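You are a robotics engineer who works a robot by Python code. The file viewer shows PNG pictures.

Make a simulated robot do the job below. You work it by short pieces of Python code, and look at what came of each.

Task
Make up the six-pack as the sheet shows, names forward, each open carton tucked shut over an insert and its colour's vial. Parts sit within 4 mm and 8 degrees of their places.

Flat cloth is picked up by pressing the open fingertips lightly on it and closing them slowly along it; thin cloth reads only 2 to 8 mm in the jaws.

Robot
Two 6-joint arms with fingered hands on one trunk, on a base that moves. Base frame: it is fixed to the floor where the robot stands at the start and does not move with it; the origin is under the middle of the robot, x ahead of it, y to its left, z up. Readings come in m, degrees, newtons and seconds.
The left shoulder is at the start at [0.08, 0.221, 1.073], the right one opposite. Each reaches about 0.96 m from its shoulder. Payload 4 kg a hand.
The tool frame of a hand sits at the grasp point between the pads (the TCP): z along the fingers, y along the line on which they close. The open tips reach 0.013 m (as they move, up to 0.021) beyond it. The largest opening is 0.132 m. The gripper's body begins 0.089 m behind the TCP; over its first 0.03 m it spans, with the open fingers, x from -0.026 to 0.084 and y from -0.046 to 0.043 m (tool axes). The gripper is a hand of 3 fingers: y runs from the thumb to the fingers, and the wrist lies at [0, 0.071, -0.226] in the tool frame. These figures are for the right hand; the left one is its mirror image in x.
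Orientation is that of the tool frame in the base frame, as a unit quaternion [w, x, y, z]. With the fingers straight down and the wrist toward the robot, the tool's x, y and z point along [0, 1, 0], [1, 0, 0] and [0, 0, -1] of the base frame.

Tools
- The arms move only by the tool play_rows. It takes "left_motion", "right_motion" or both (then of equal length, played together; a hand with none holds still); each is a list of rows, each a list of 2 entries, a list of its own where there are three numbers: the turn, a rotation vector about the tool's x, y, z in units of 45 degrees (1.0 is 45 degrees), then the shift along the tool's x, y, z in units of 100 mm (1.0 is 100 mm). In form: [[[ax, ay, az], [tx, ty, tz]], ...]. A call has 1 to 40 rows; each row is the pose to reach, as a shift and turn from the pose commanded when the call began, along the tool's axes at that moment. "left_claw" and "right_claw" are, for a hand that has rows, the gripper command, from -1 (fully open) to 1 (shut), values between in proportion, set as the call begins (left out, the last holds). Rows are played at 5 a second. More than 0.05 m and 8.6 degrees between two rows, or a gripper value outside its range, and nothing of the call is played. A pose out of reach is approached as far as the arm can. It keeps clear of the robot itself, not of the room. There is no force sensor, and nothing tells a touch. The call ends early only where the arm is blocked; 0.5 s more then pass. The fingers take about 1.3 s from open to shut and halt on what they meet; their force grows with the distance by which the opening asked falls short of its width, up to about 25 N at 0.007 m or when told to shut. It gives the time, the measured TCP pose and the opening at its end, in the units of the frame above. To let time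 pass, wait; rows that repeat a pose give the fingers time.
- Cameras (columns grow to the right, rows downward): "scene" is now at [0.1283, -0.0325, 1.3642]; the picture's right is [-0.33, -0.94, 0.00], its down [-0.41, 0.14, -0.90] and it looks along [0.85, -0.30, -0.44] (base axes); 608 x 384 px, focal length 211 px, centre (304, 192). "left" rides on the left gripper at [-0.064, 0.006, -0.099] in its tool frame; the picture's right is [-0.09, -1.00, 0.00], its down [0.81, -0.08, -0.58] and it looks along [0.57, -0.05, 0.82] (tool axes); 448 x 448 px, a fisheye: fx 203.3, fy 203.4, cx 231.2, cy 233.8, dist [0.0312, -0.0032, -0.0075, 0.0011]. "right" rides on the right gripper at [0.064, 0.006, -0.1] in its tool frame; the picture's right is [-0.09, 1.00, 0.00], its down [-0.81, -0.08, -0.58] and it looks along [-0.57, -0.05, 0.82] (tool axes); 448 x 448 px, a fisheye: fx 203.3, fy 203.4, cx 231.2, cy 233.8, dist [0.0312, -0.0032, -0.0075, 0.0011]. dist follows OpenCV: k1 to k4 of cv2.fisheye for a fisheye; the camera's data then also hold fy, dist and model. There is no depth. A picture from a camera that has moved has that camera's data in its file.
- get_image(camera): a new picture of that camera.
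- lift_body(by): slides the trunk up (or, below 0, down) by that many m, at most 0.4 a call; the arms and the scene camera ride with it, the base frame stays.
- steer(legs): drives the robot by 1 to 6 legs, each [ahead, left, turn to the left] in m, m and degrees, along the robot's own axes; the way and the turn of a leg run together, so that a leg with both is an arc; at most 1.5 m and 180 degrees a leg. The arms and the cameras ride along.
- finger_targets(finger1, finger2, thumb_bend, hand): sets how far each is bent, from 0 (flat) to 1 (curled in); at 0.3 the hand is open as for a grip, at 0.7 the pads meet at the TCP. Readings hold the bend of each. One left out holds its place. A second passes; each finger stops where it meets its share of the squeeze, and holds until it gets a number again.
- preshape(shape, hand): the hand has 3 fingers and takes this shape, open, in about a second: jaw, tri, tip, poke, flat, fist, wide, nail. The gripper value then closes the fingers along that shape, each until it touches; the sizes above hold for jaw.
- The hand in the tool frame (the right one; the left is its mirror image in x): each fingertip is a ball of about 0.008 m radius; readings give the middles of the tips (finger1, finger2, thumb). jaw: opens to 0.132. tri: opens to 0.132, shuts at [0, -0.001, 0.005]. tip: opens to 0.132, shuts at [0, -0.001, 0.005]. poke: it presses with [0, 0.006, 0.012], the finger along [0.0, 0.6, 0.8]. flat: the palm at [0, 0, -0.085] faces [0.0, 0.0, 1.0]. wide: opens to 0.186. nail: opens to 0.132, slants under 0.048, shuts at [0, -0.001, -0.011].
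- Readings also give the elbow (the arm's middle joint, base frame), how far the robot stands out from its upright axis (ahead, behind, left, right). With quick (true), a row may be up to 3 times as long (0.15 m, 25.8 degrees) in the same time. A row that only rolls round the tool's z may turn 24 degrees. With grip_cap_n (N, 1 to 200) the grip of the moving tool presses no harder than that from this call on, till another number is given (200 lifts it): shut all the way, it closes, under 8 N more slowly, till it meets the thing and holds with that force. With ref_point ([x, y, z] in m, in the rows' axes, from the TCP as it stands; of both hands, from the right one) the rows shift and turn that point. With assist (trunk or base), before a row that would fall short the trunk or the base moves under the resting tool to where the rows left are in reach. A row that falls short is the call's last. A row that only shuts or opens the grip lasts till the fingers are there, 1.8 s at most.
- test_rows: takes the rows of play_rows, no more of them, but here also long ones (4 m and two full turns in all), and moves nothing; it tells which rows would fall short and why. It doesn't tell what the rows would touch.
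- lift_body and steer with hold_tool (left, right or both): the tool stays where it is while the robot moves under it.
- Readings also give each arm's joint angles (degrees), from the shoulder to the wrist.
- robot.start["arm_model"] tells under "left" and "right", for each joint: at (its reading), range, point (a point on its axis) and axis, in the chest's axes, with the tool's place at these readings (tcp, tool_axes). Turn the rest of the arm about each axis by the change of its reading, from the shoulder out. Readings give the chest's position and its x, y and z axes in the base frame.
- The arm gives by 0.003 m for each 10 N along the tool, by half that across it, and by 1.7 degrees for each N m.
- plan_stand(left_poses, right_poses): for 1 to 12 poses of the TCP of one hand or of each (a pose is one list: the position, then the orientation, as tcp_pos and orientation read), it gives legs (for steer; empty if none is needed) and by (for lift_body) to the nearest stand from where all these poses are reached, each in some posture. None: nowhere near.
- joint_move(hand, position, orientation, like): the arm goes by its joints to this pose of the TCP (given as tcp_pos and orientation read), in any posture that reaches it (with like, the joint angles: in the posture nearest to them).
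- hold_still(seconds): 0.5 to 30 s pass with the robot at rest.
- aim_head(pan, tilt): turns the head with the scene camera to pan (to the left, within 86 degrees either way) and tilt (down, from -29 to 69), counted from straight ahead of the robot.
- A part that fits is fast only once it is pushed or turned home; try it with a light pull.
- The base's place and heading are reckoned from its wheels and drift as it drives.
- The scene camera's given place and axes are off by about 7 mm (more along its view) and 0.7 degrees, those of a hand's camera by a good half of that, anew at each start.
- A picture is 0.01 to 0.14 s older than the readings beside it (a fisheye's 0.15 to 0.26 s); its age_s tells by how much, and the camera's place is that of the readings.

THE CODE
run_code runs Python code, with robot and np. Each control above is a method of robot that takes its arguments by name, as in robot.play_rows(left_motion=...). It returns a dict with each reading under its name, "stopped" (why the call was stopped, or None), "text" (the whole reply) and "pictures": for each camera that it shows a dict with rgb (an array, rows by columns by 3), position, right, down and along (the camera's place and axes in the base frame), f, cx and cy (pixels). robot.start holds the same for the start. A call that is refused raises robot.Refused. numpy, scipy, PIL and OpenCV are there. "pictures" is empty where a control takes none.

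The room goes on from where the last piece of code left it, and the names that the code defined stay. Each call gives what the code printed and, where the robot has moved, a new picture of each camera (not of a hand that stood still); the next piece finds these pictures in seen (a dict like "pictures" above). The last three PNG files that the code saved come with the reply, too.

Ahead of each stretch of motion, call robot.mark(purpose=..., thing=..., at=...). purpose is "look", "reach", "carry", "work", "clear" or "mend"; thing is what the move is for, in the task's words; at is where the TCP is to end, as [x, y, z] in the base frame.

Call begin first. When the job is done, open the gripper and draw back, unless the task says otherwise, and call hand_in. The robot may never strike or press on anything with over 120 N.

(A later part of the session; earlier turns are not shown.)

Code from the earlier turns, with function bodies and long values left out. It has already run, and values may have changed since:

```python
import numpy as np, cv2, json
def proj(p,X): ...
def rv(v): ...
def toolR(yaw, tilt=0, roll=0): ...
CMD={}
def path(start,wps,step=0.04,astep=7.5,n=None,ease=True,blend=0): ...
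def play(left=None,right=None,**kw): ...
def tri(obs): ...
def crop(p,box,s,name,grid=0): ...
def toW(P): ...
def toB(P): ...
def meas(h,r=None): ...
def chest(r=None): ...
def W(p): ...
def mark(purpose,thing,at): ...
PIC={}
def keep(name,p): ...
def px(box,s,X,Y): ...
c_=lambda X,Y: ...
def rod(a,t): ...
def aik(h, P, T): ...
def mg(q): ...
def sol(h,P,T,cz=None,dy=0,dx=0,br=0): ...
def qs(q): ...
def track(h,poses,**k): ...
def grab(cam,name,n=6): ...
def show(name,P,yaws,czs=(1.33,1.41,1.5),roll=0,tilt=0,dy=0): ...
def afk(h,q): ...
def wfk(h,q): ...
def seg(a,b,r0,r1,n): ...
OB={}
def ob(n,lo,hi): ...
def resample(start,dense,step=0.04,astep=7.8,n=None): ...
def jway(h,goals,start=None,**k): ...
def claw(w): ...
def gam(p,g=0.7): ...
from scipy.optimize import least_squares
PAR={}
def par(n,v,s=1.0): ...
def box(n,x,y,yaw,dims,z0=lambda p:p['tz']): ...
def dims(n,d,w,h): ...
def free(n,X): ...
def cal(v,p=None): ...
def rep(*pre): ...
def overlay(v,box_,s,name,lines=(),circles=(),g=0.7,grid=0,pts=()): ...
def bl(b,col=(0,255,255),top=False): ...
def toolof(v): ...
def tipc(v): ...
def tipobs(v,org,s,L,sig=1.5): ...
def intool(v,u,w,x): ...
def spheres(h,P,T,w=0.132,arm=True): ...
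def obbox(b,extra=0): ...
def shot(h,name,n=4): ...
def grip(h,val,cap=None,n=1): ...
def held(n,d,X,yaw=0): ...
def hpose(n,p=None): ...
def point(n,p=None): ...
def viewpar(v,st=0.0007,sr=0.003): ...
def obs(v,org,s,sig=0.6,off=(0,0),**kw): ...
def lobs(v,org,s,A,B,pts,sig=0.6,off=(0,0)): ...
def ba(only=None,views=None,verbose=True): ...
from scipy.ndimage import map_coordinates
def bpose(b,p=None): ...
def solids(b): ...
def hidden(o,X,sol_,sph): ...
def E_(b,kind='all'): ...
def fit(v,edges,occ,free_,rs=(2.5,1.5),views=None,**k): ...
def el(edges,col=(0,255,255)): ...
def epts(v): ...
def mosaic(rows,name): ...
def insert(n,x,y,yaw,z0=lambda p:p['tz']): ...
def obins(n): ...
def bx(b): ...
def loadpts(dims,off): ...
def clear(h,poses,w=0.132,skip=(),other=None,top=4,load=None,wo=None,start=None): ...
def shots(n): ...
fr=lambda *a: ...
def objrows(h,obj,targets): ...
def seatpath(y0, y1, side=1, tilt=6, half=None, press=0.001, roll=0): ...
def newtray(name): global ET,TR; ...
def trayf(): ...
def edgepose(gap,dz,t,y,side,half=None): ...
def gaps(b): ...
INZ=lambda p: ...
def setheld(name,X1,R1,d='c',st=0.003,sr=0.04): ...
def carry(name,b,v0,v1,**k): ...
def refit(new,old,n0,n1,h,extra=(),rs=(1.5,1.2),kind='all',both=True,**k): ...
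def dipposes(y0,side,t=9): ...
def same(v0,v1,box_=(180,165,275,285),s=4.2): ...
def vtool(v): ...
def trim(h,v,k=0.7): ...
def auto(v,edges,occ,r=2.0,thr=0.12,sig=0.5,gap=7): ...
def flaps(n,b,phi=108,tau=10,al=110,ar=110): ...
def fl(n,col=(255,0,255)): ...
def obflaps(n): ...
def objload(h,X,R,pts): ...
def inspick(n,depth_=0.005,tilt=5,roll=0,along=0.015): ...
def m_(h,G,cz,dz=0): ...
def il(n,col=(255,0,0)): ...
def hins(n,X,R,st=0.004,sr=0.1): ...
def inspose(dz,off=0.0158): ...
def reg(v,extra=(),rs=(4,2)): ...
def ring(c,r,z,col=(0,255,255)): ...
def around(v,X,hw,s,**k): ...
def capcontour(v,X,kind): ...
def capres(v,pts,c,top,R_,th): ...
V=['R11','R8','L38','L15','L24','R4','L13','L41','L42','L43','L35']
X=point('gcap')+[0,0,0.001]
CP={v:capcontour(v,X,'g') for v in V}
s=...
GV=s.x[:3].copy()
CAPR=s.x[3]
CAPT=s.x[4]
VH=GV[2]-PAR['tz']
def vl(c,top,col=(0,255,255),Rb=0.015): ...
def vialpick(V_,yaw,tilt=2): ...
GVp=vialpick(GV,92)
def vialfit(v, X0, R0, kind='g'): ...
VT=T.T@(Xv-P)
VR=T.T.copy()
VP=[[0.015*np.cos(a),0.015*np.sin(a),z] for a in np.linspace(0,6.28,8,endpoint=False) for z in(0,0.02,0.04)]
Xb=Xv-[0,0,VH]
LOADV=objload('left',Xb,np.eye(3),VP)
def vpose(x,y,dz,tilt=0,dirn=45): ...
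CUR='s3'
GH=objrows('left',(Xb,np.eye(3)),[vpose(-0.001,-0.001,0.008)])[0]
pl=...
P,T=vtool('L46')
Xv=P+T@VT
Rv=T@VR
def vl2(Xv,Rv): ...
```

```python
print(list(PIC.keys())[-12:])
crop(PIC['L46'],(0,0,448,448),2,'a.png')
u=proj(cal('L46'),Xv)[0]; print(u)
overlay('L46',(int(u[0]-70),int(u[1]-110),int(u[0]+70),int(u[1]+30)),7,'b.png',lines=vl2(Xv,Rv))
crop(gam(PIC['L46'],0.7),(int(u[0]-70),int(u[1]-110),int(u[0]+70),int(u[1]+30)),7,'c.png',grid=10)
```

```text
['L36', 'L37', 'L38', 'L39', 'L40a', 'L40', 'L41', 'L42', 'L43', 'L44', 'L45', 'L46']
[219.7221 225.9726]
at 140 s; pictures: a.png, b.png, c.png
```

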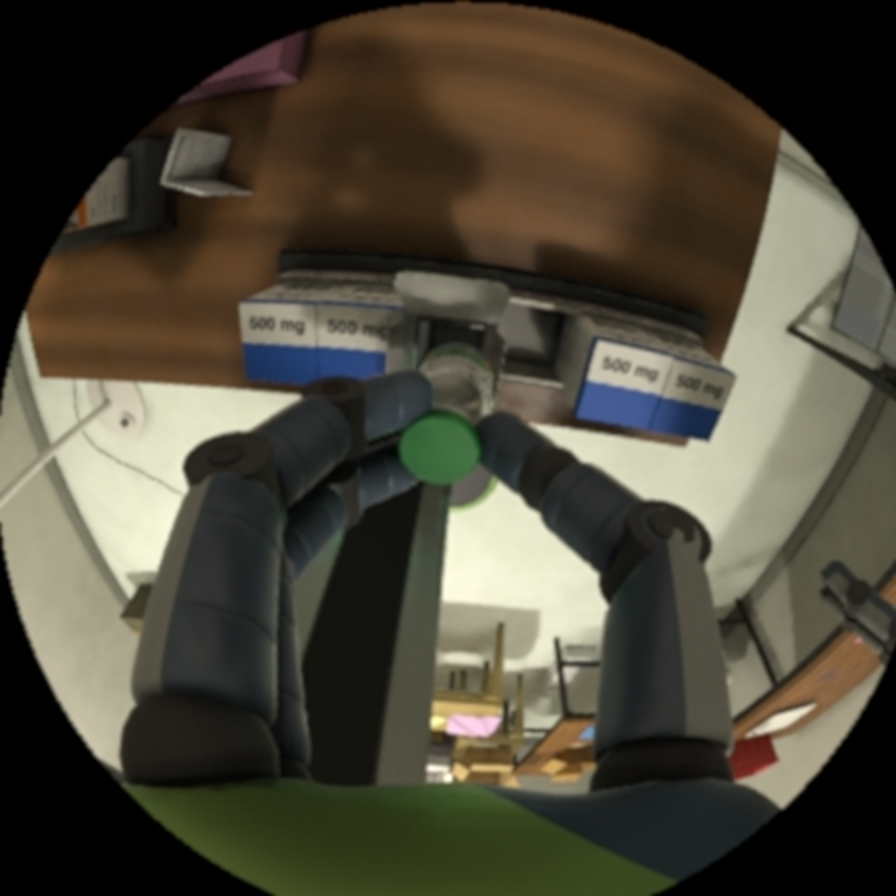

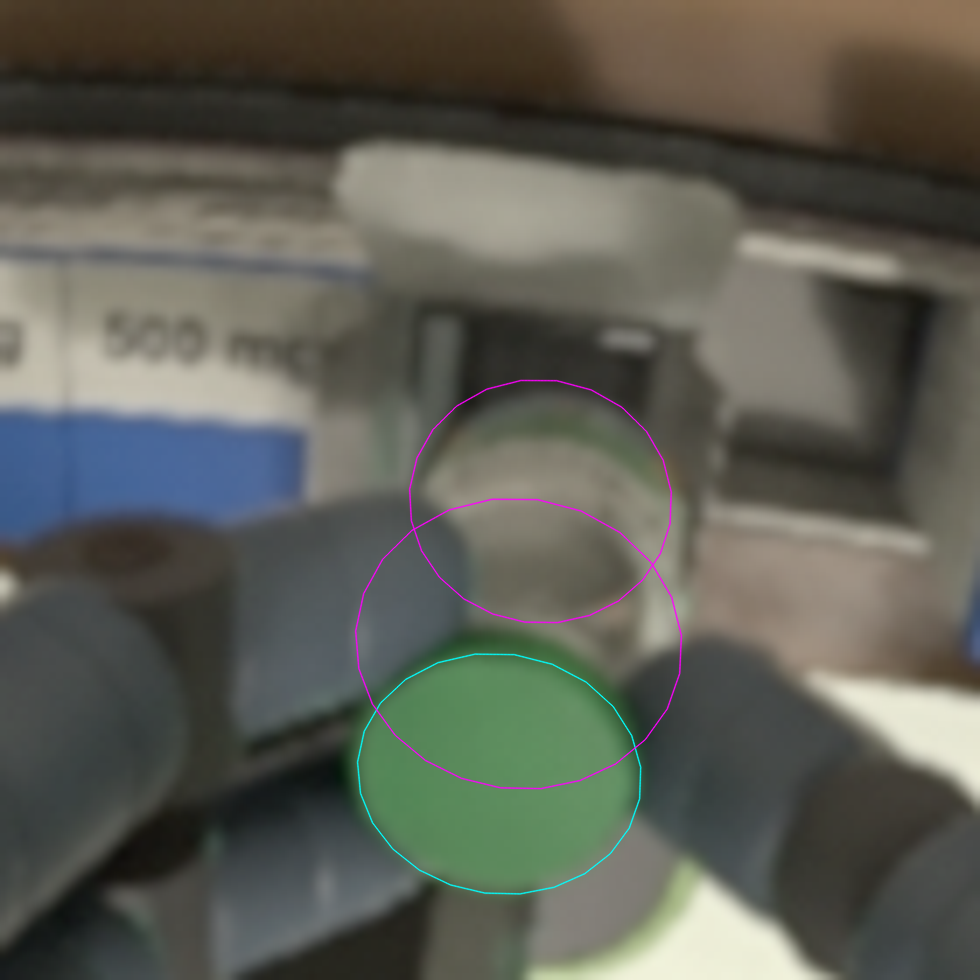

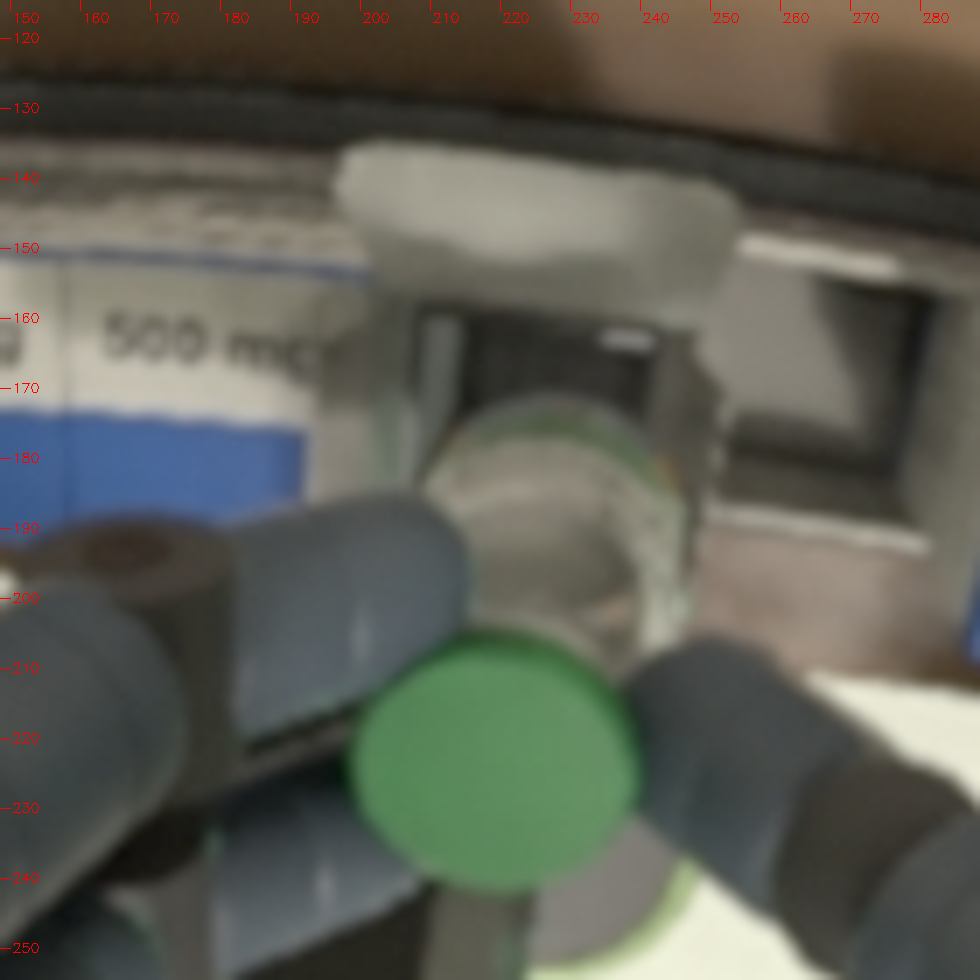

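```python
shot('right','R46',n=8); grab('scene','S46',n=8)
reg('R46')
Xb_=Xv+Rv@[0,0,-0.03]
a=around('R46',Xb_,45,9,lines=vl2(Xv,Rv)+fl('gf')+bl('s3')); b=around('R46',Xb_,45,9)
c=around('S46',Xb_,30,13,lines=vl2(Xv,Rv)+fl('gf')+bl('s3')); d=around('S46',Xb_,30,13)
mosaic([[a,b],[c,d]],'a.png')
crop(PIC['R46'],(0,0,448,448),2,'b.png')
```

```text
R46 t0=0.1(0.6) r0=0.1(0.1) t1=0.4(0.5) r1=0.1(0.1) t2=0.4(0.6) r2=0.1(0.1)
at 140 s; pictures: a.png, b.png
```

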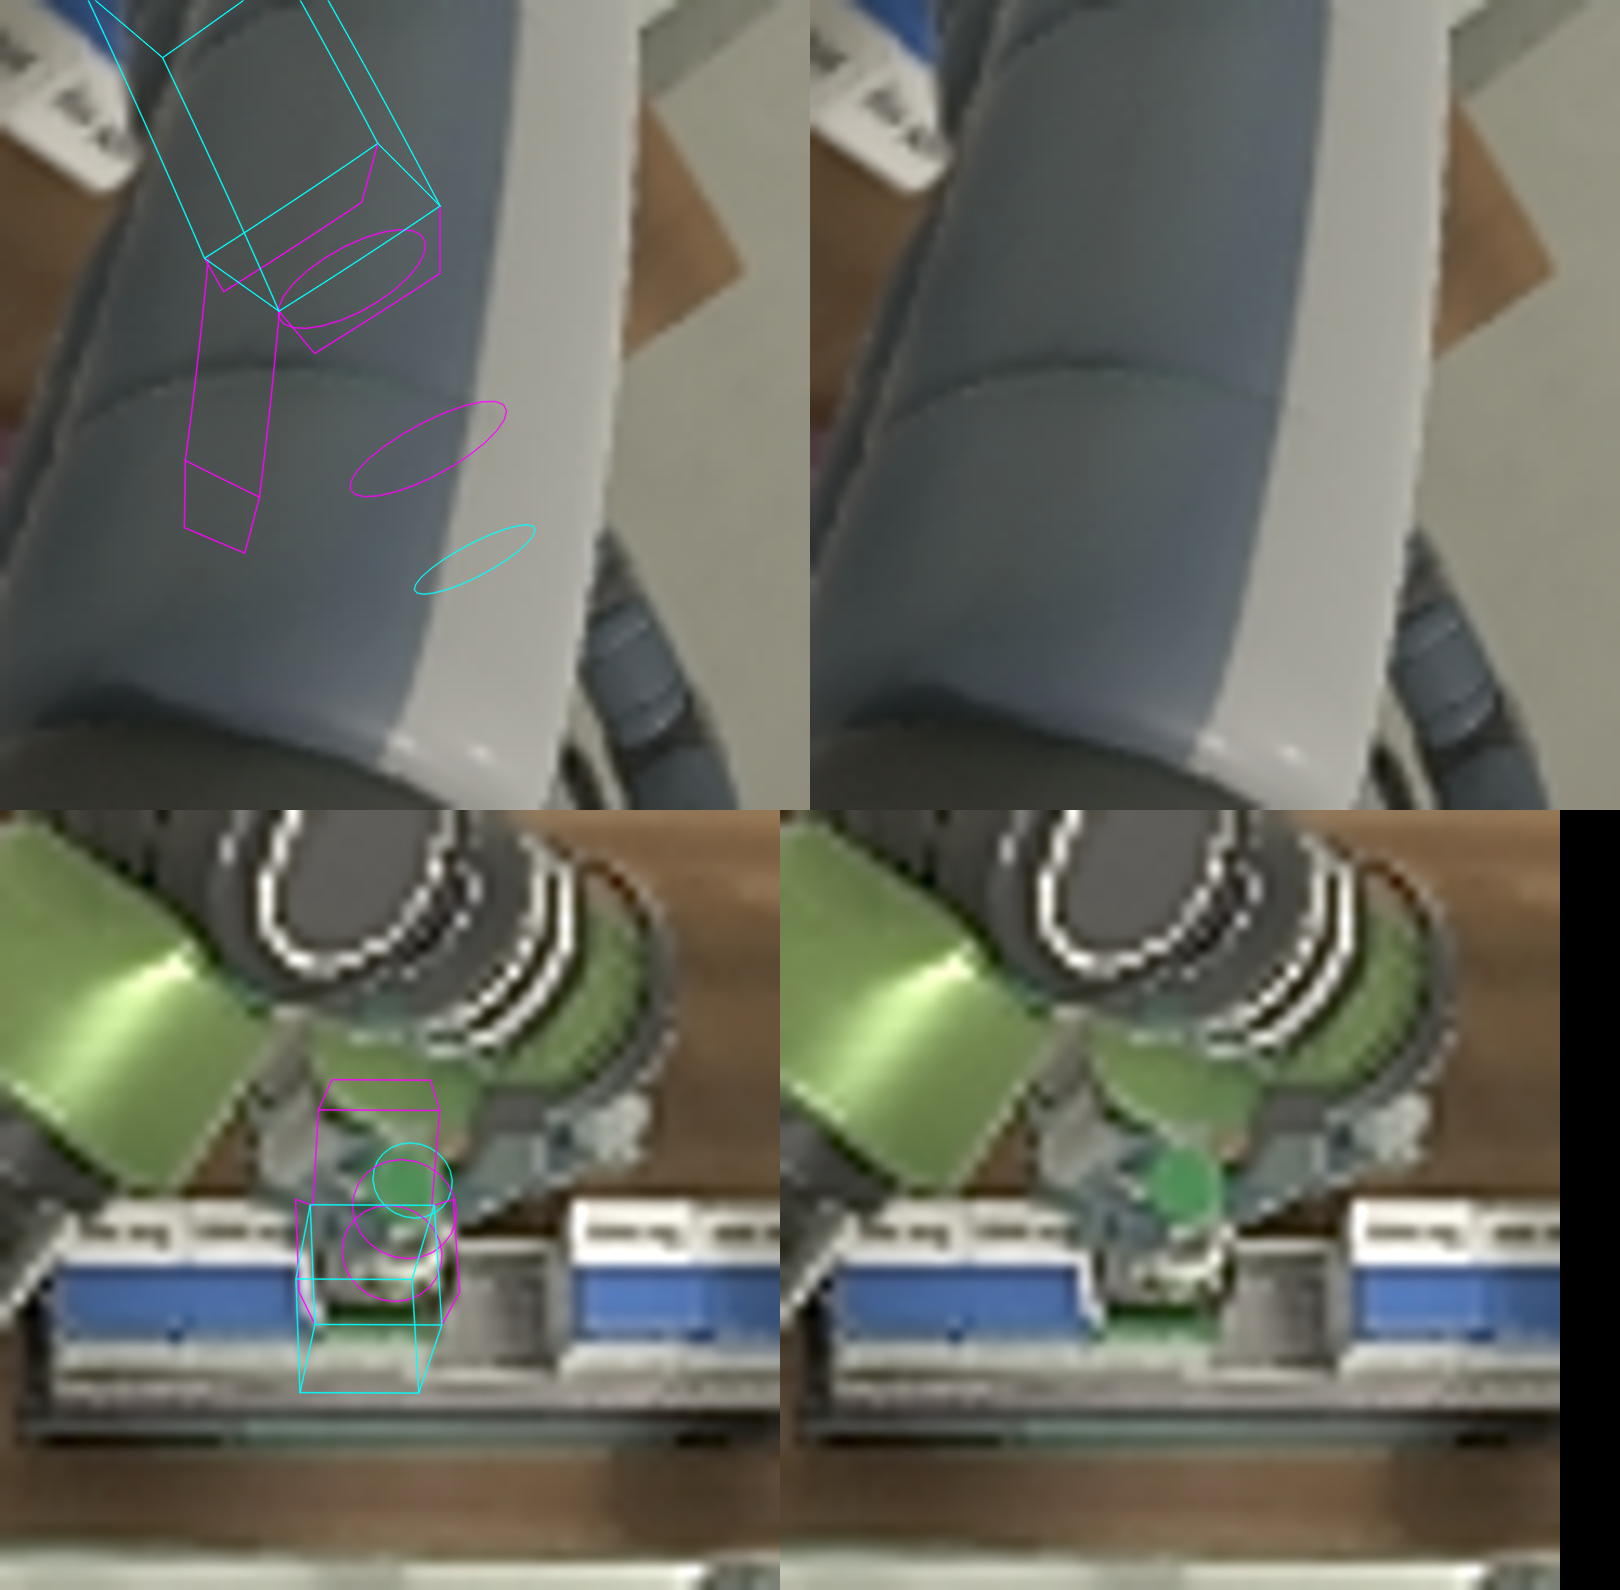

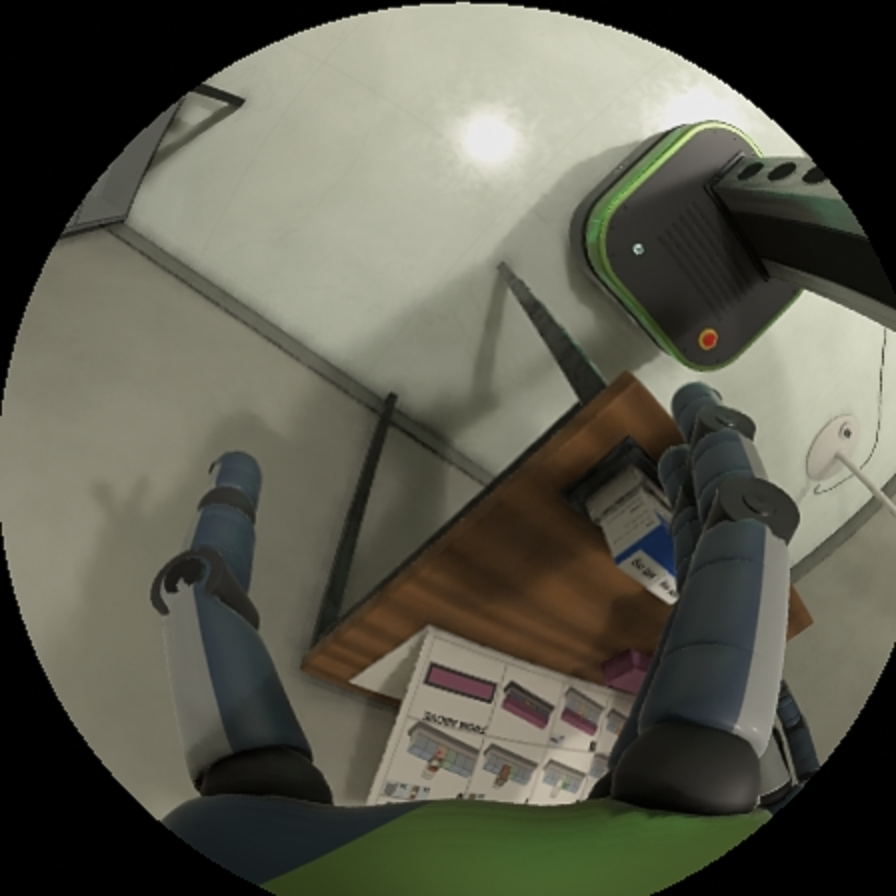

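```python
for v in ['L43','L44','L45','L46']:
    P,T=toolof(v); print(v,np.round(P,4),np.round(T[:,1],2),np.round(PIC[v]['tips'],4).tolist())
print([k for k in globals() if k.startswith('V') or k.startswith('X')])
ims=[]
for v in ['L43','L44','L45','L46']:
    ims.append(crop(gam(PIC[v],0.7),(185,150,275,255),8,None,grid=10))
mosaic([ims[:2],ims[2:]],'a.png')
```

```text
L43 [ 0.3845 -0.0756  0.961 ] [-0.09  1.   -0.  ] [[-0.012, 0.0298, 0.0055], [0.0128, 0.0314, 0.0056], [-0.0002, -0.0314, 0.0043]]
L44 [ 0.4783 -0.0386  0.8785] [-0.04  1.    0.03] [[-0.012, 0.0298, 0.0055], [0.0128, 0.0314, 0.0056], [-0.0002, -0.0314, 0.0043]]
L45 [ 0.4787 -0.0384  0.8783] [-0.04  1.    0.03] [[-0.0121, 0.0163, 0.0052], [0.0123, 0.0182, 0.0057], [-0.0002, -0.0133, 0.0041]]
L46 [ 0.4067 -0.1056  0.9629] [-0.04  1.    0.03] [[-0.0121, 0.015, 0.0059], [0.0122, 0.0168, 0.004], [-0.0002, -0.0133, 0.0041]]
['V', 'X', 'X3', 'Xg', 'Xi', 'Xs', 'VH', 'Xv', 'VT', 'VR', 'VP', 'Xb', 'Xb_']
at 140 s; pictures: a.png
```

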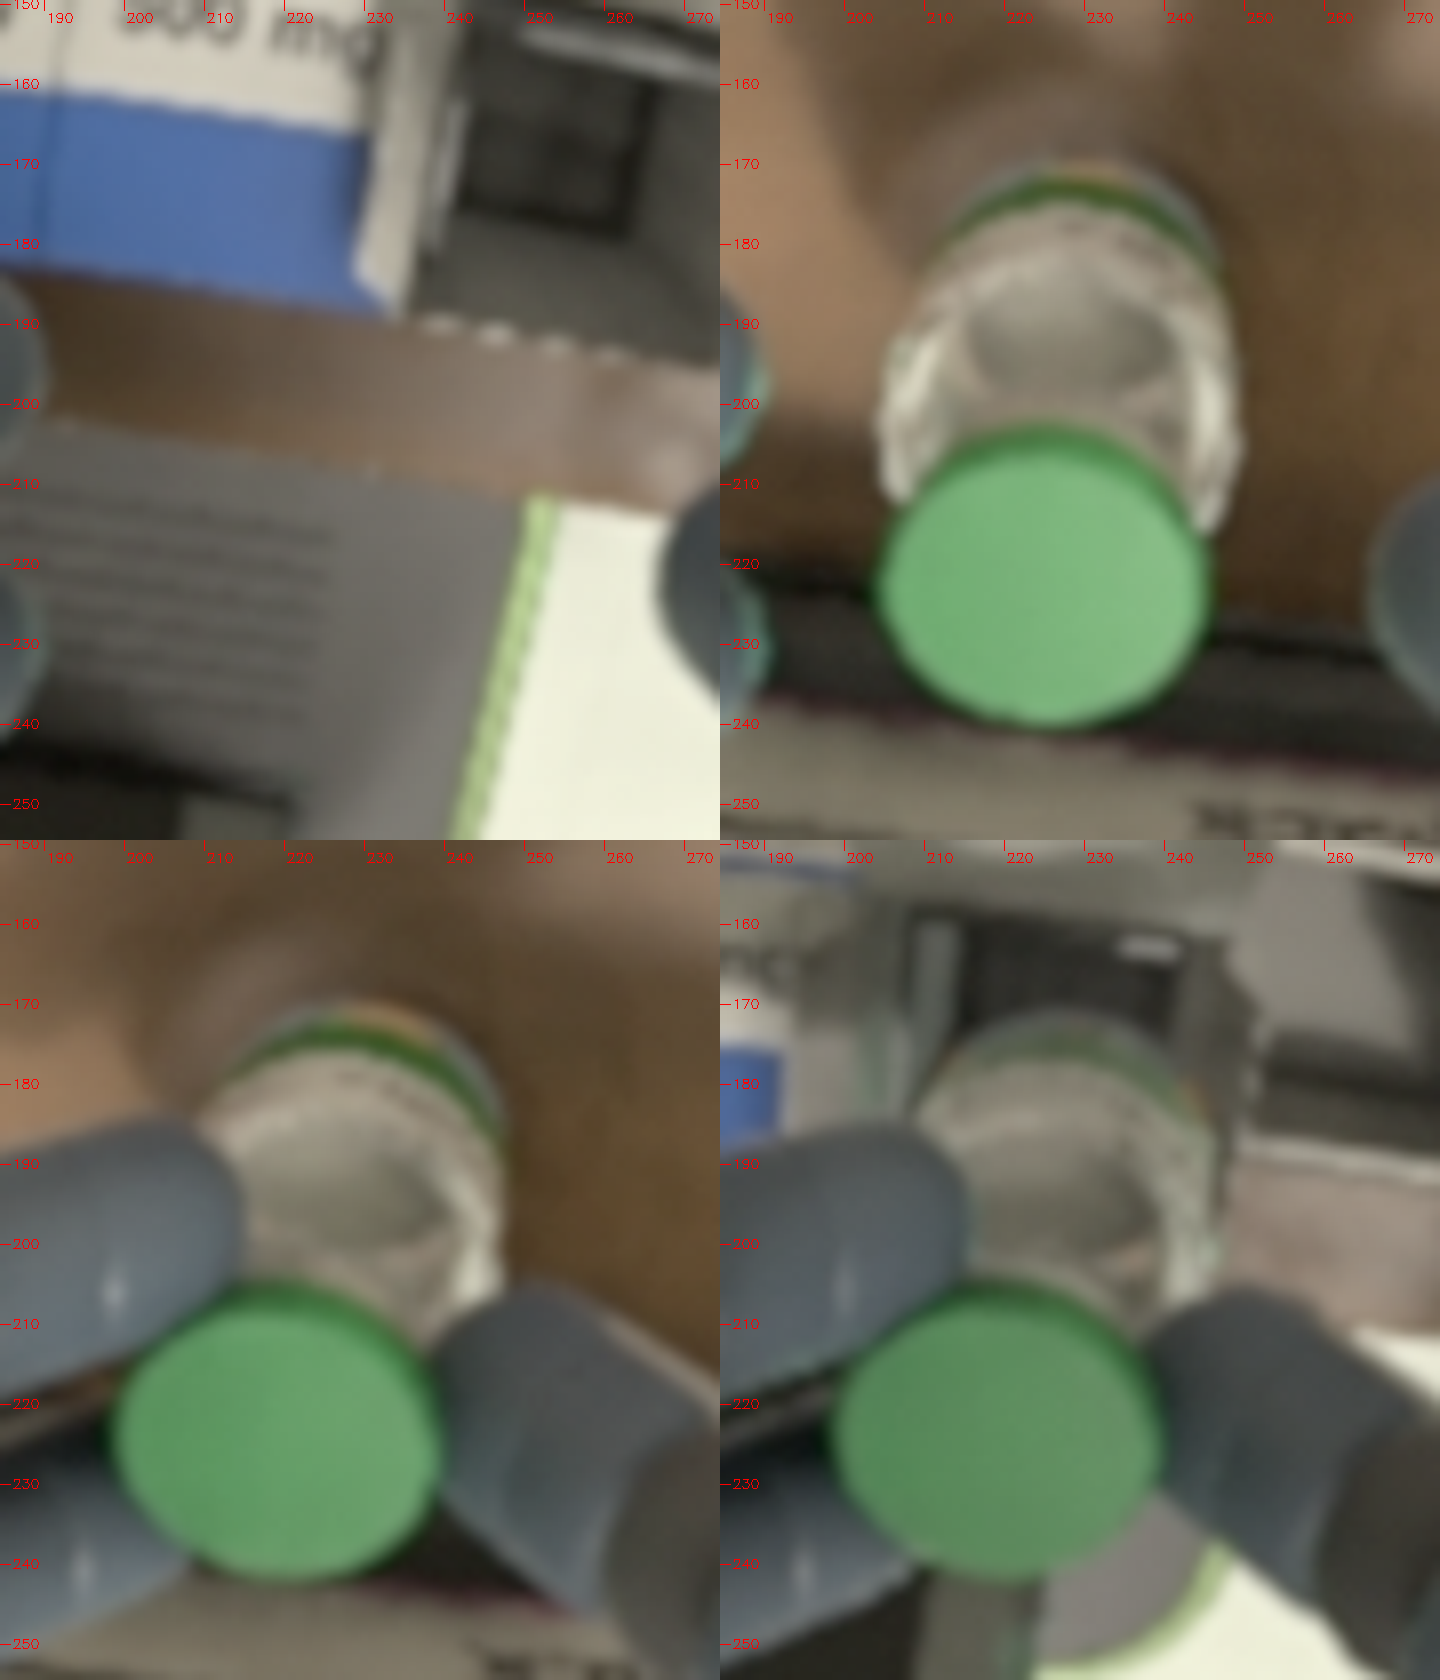

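```python
print(V,VP,CAPR,CAPT,VH)
X44=vialfit('L44',np.array([0.4787,-0.0381,0.8196+VH]),np.eye(3)); print(X44)
P44,T44=vtool('L44'); P46,T46=vtool('L46')
b44=X44-[0,0,VH]; u44=proj(cal('L44'),b44)[0]; print('base px',u44, 'in tool',T44.T@(b44-P44), T44.T@(X44-P44))
Xv=vialfit('L46',Xv,Rv); print(Xv,T46.T@(Xv-P46))
ut=u44+[-1.8,1.3]
s=least_squares(lambda x:proj(cal('L46'),Xv+rv(np.r_[x,0])@[0,0,-VH])[0]-ut,[0,0]); Rv=rv(np.r_[s.x,0]); print('tilt',np.degrees(s.x))
Xs,Rs,Ds,_=bpose('s3'); Xb=Xv+Rv@[0,0,-VH]; print('base rel rim',(Rs.T@(Xb-Xs)-[0,0,Ds[2]])*1000, Ds)
a=overlay('L44',(185,150,275,255),8,None,lines=vl2(X44,np.eye(3))); b=overlay('L46',(185,150,275,255),8,None,lines=vl2(Xv,Rv)+bl('s3')+il('ins2'))
mosaic([[a,b]],'a.png')
print(list(OB))
```

```text
['R11', 'R8', 'L38', 'L15', 'L24', 'R4', 'L13', 'L41', 'L42', 'L43', 'L35'] [[np.float64(0.015), np.float64(0.0), 0], [np.float64(0.015), np.float64(0.0), 0.02], [np.float64(0.015), np.float64(0.0), 0.04], [np.float64(0.010610824037507996), np.float64(0.010602377716580489), 0], [np.float64(0.010610824037507996), np.float64(0.010602377716580489), 0.02], [np.float64(0.010610824037507996), np.float64(0.010602377716580489), 0.04], [np.float64(1.194490066099895e-05), np.float64(0.014999995243977519), 0], [np.float64(1.194490066099895e-05), np.float64(0.014999995243977519), 0.02], [np.float64(1.194490066099895e-05), np.float64(0.014999995243977519), 0.04], [np.float64(-0.010593924672300078), np.float64(0.010619263629726481), 0], [np.float64(-0.010593924672300078), np.float64(0.010619263629726481), 0.02], [np.float64(-0.010593924672300078), np.float64(0.010619263629726481), 0.04], [np.float64(-0.014999980975913091), np.float64(2.388979374730242e-05), 0], [np.float64(-0.014999980975913091), np.float64(2.388979374730242e-05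), 0.02], [np.float64(-0.014999980975913091), np.float64(2.388979374730242e-05), 0.04], [np.float64(-0.010627696487884091), np.float64(-0.01058546491002715), 0], [np.float64(-0.010627696487884091), np.float64(-0.01058546491002715), 0.02], [np.float64(-0.010627696487884091), np.float64(-0.01058546491002715), 0.04], [np.float64(-3.5834671684223076e-05), np.float64(-0.01499995719581577), 0], [np.float64(-3.5834671684223076e-05), np.float64(-0.01499995719581577), 0.02], [np.float64(-3.5834671684223076e-05), np.float64(-0.01499995719581577), 0.04], [np.float64(0.010576998435126342), np.float64(-0.010636122606633252), 0], [np.float64(0.010576998435126342), np.float64(-0.010636122606633252), 0.02], [np.float64(0.010576998435126342), np.float64(-0.010636122606633252), 0.04]] 0.011173911512415305 0.0031609730456691764 0.059490270336312934
[ 0.481  -0.0373  0.8826]
base px [229.4598 184.3606] in tool [-0.0015 -0.0007  0.0548] [-0.0015  0.0012 -0.0046]
[ 0.407  -0.1012  0.9663] [ 0.0008  0.0043 -0.003 ]
tilt [-1.5667 -0.5036]
base rel rim [-0.5187 -5.2682 12.0201] [0.0378 0.0382 0.0669]
['table', 'nest', 'orange', 'lid', 'ovial', 'sheet', 'wall', 'door', 'orangelid', 'tray2', 'ins1A', 'ins1B', 's1b', 's2', 's6', 's5', 'orangetuk', 'orangefL', 'orangefR', 'holder', 's3', 's3lid', 's3tuk', 's3fL', 's3fR']
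at 140 s; pictures: a.png
```

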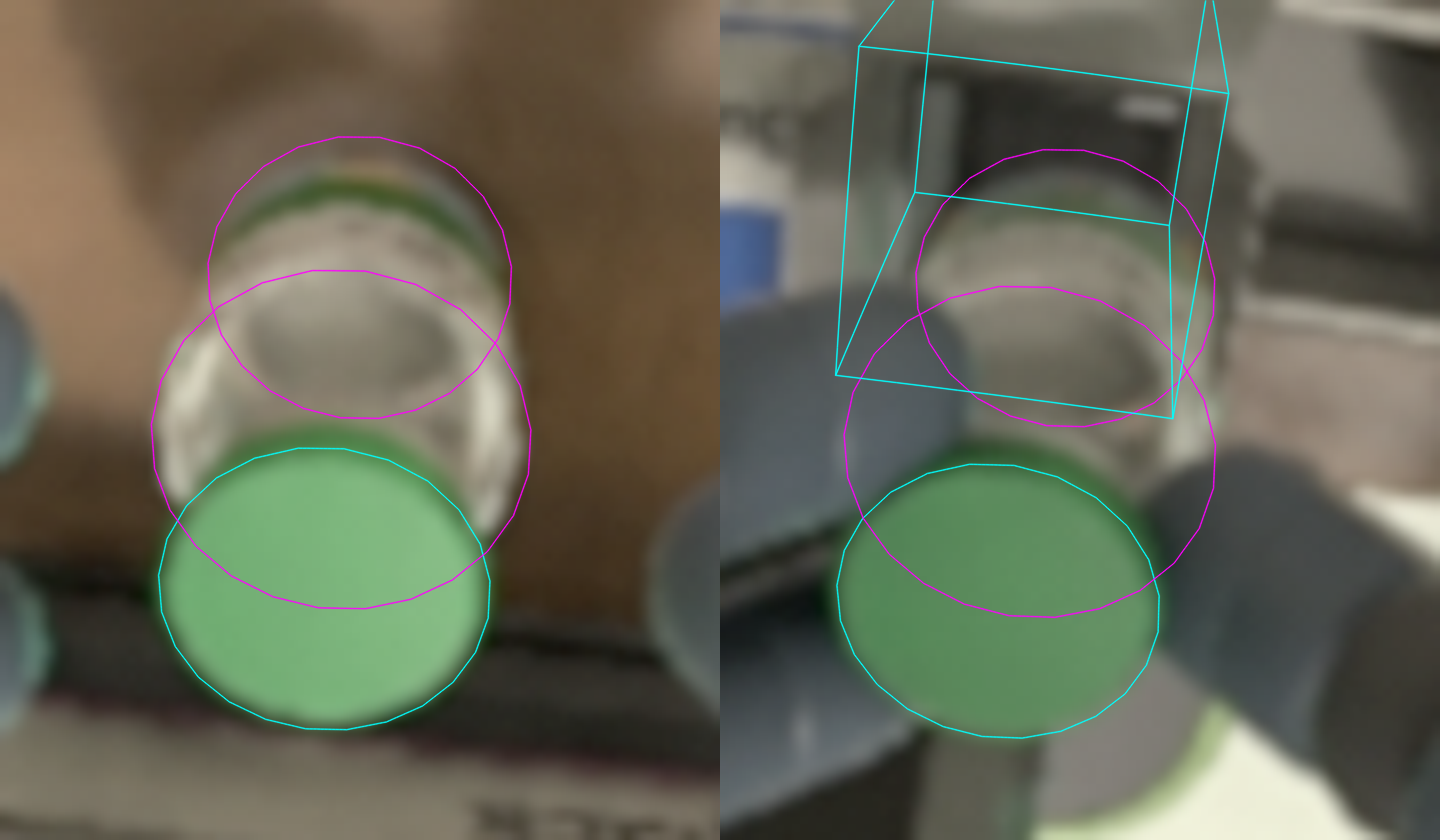

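```python
def capfix(v,X0,zf,kind='g'):
    pts=capcontour(v,X0,kind)
    s=least_squares(lambda x:capres(v,pts,x[:2],zf,x[2],CAPT),np.r_[X0[:2],CAPR],x_scale=0.001,loss='soft_l1'); return np.r_[s.x[:2],zf],s.x[2]
X44,r44=capfix('L44',X44,0.8196+VH); print(X44,r44,T44.T@(X44-P44))
t44=T44.T@(X44-P44)
Xv,r46=capfix('L46',Xv,(P46+T46@t44)[2]); print(Xv,r46,T46.T@(Xv-P46))
b44=X44-[0,0,VH]; u44=proj(cal('L44'),b44)[0]; ut=u44+[-1.8,1.3]
s=least_squares(lambda x:proj(cal('L46'),Xv+rv(np.r_[x,0])@[0,0,-VH])[0]-ut,[0,0]); Rv=rv(np.r_[s.x,0]); print('tilt',np.degrees(s.x))
Xb=Xv+Rv@[0,0,-VH]; print('base rel rim',(Rs.T@(Xb-Xs)-[0,0,Ds[2]])*1000)
a=overlay('L44',(185,150,275,255),8,None,lines=vl2(X44,np.eye(3)),circles=tipc('L44')); b=overlay('L46',(185,150,275,255),8,None,lines=vl2(Xv,Rv)+il('ins2'),circles=tipc('L46'))
mosaic([[a,b]],'a.png')
for c in ['OT','AT','BT']: print(c,(Rs.T@(point('ins2.'+c)-Xs)-[0,0,Ds[2]])*1000)
print(P46,CMD['left'][0],toolof('L46')[0])
print({k:(np.round(PAR[k],4)) for k in PAR if k.startswith('ins') or k.startswith('i.') or k.startswith('o.') or k.startswith('gf')})
```

```text
[ 0.4788 -0.0374  0.8791] 0.011682687802177844 [ 0.0007  0.0012 -0.0012]
[ 0.4057 -0.1011  0.9643] 0.01138311750580763 [ 0.002   0.0043 -0.001 ]
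tilt [-1.6309 -0.1661]
base rel rim [-2.1174 -5.2861 10.0514]
OT [161.609  -46.5203 -23.2594]
AT [190.8278 -40.4892 -23.2594]
BT [155.6949 -17.3902 -23.2594]
[ 0.4079 -0.1054  0.9631] [ 0.4075 -0.1039  0.961 ] [ 0.4067 -0.1056  0.9629]
{'ins.l1': np.float64(0.0298), 'ins.l2': np.float64(0.0297), 'ins.h': np.float64(0.0519), 'ins.g': np.float64(1.5675), 'ins1.x': np.float64(0.4877), 'ins1.y': np.float64(0.0616), 'ins1.a': np.float64(4.373), 'ins2.x': np.float64(0.5697), 'ins2.y': np.float64(-0.144), 'ins2.a': np.float64(0.2041), 'o.ll': np.float64(0.0375), 'o.tl': np.float64(0.0114), 'o.fl': np.float64(0.0114), 'o.fi': np.float64(0.0067), 'o.ti': np.float64(0.0036), 'gf.aphi': np.float64(2.0679), 'gf.atau': np.float64(0.0), 'gf.aL': np.float64(2.0944), 'gf.aR': np.float64(2.0307)}
at 140 s; pictures: a.png
```

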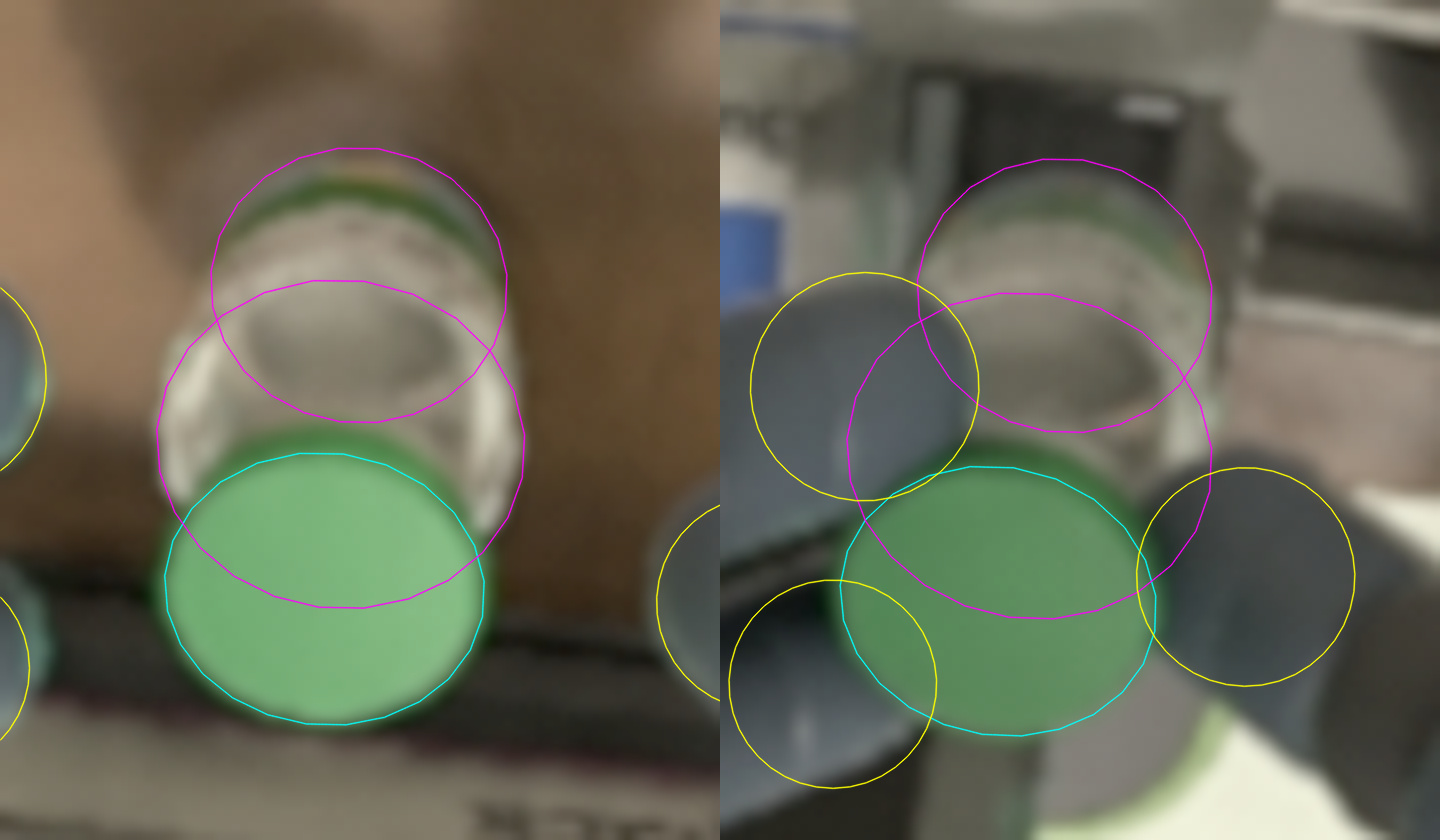

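```python
Xb=Xb+[0.0005,0,0]
tg=[vpose(-0.0010,-0.0020,0.007,0.5),vpose(-0.0008,-0.0008,0.002,2),vpose(-0.001,-0.001,-0.004,3),vpose(-0.0022,-0.0024,-0.008,4),vpose(-0.003,-0.0032,-0.010,4.5)]
rows=objrows('left',(Xb,Rv),tg)
clear('left',rows,w=0.012,skip=('s3',))
mark('carry','green vial',rows[-1][0])
r=play(left=rows)
VT=T46.T@(Xv+[0.0005,0,0]-P46); VR=T46.T@Rv
def vnow(v,kind='g'):
    reg(v); P,T=vtool(v); X=P+T@VT; R=T@VR; Xc,rr=capfix(v,X,X[2],kind); Xs,Rs,Ds,_=bpose(CUR)
    b=X+R@[0,0,-VH]; print('cap shift',np.round((Xc-X)*1000,1),'r',round(rr*1000,2),'base rel rim',np.round((Rs.T@(b-Xs)-[0,0,Ds[2]])*1000,1),'cmd-act',np.round((P-CMD['left'][0])*1000,1))
    return X,R,b
shot('left','L47'); Xv,Rv,Xb=vnow('L47')
a=overlay('L47',(175,125,285,255),7,None,lines=vl2(Xv,Rv)+bl('s3')); b=overlay('L47',(175,125,285,255),7,None)
mosaic([[a,b]],'a.png')
```

```text
left rows 5 step 0.006 1.5 margin 30 dq 2 | s3lid 16mm r4 f; s3tuk 16mm r4 f; s3fR 23mm r4 th; s3fL 25mm r4 f
t 141.1 stopped None chest [0.2797, -0.0062, 1.4723]
  left [ 0.4091 -0.0997  0.9415] err mm [-0.3  0.6  0.7] deg 0.2 w 0.0118 q [-36.7, 6.9, 0.0, 100.3, 31.7, -83.3, 132.8]
L47 t0=0.0(0.4) r0=-0.0(0.1) t1=-0.8(0.3) r1=-0.0(0.1) t2=-1.5(0.2) r2=-0.1(0.1)
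cap shift [-0.8 -0.1  0. ] r 11.43 base rel rim [ -2.9  -2.6 -11.5] cmd-act [ 0.6 -1.1  0.6]
at 141 s; pictures: scene, left, a.png
```

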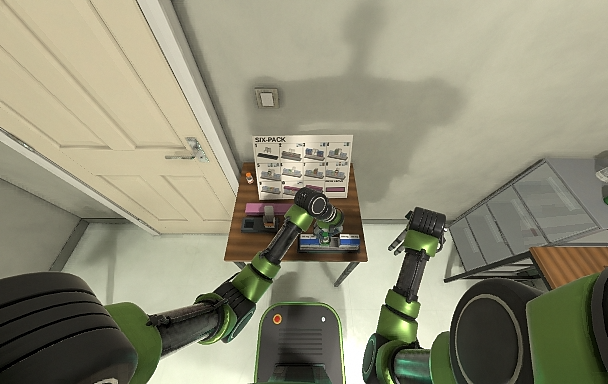

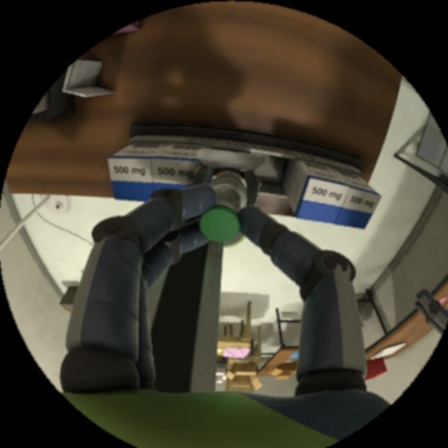

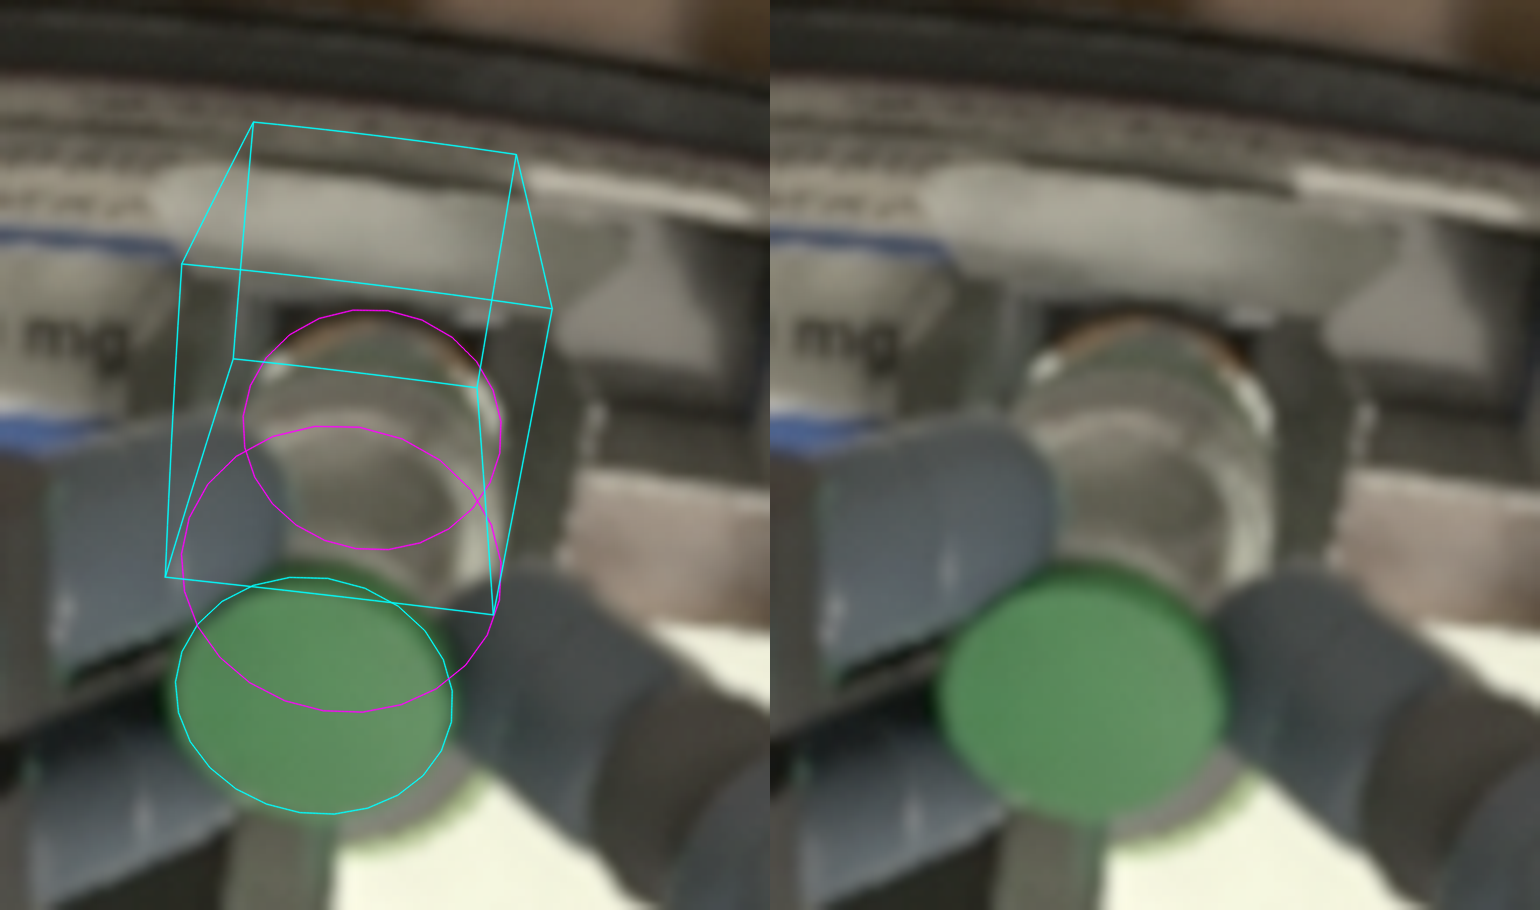

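```python
tg=[vpose(-0.0033,-0.0034,-0.0125,4.5),vpose(-0.0034,-0.0036,-0.015,4.5),vpose(-0.0034,-0.0036,-0.0175,4.5),vpose(-0.0033,-0.0035,-0.0195,4.2)]
rows=objrows('left',(Xb,Rv),tg)
r=play(left=rows)
shot('left','L48'); Xv,Rv,Xb=vnow('L48'); print(PIC['L47']['tips'],PIC['L48']['tips'])
a=overlay('L48',(175,125,285,255),7,None,lines=vl2(Xv,Rv)+bl('s3')); b=overlay('L48',(175,125,285,255),7,None)
mosaic([[a,b]],'a.png')
```

```text
t 142.3 stopped None chest [0.2797, -0.0061, 1.4723]
  left [ 0.4074 -0.1011  0.9317] err mm [-1.4  0.  -1.1] deg 0.4 w 0.0118 q [-36.5, 6.3, 0.0, 99.4, 32.2, -81.9, 131.9]
L48 t0=0.3(0.3) r0=-0.0(0.1) t1=-1.0(0.3) r1=-0.0(0.1) t2=-1.3(0.2) r2=-0.1(0.1)
cap shift [-0.9 -0.   0. ] r 11.37 base rel rim [ -4.2  -3.  -20.9] cmd-act [-0.   0.  -0.8]
[[-0.0121  0.015   0.0059]
 [ 0.0122  0.0168  0.004 ]
 [-0.0002 -0.0133  0.0041]] [[-0.0121  0.015   0.0059]
 [ 0.0122  0.0168  0.004 ]
 [-0.0002 -0.0133  0.0041]]
at 142 s; pictures: scene, left, a.png
```

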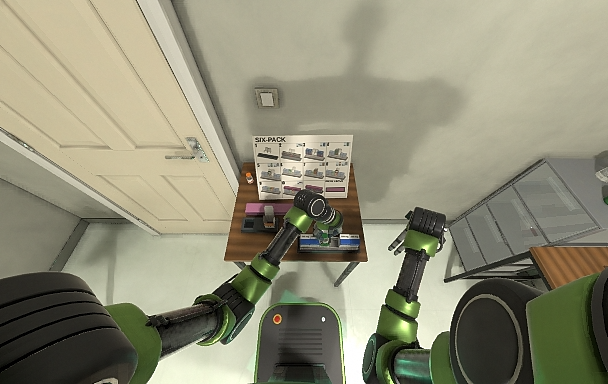

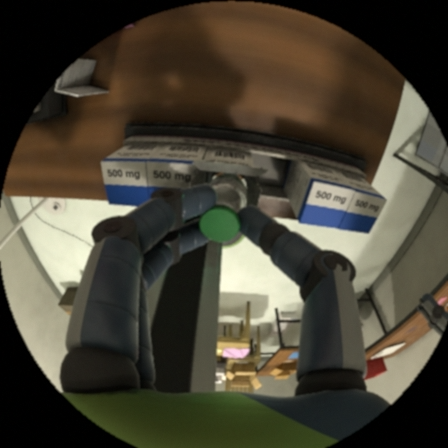

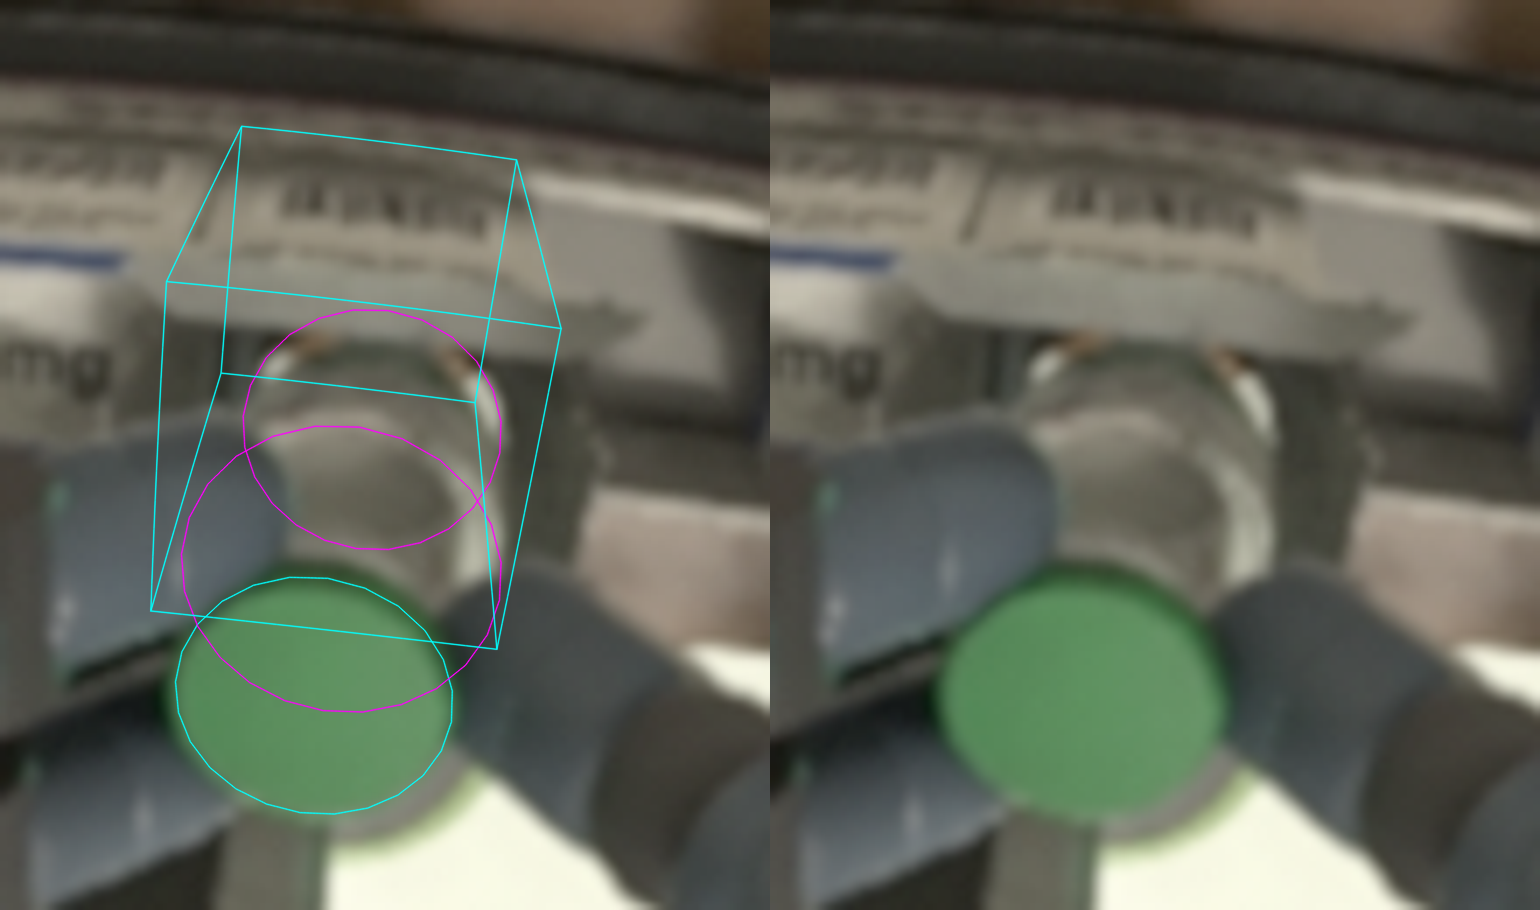

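```python
Xb=Xb+[0.0003,0,0]
tg=[vpose(-0.0025,-0.002,-0.025,3.2),vpose(-0.0005,-0.0003,-0.030,1.8),vpose(0.0010,0.0010,-0.034,0.5),vpose(0.0012,0.0012,-0.036,0),vpose(-0.0002,0.0002,-0.0365,0),vpose(-0.0005,0.0,-0.0365,0)]
rows=objrows('left',(Xb,Rv),tg)
clear('left',rows,w=0.012,skip=('s3',),top=6)
r=play(left=rows)
shot('left','L49'); Xv,Rv,Xb=vnow('L49'); print(PIC['L49']['tips'])
for c,_ in tipc('L49'): print(np.round((Rs.T@(c-Xs)-[0,0,Ds[2]])*1000,1))
a=overlay('L49',(165,125,295,265),6,None,lines=vl2(Xv,Rv)+bl('s3')+fl('gf')); b=overlay('L49',(165,125,295,265),6,None)
mosaic([[a,b]],'a.png')
```

```text
left rows 6 step 0.005 1.6 margin 34 dq 1 | s3fR 0mm r5 th; s3lid 4mm r3 f; s3fL 7mm r3 f; s2 12mm r4 f; s3tuk 14mm r1 f; s5 35mm r5 th
t 143.7 stopped None chest [0.2797, -0.0061, 1.4723]
  left [ 0.4086 -0.1016  0.916 ] err mm [-0.3  0.2 -1.2] deg 0.3 w 0.0117 q [-39.3, 6.1, 0.0, 97.8, 26.7, -79.3, 132.1]
L49 t0=-0.4(0.3) r0=-0.1(0.1) t1=-1.0(0.3) r1=-0.2(0.1) t2=-0.6(0.2) r2=-0.2(0.0)
cap shift [-1.   0.1  0. ] r 11.37 base rel rim [  0.4   0.8 -36.4] cmd-act [ 1.1  0.6 -0.7]
[[-0.0121  0.015   0.0059]
 [ 0.0122  0.0168  0.004 ]
 [-0.0002 -0.0133  0.0041]]
[12.6 11.1 16.8]
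[-11.7  12.   18.8]
[  1.7 -17.6  16.8]
at 144 s; pictures: scene, left, a.png
```

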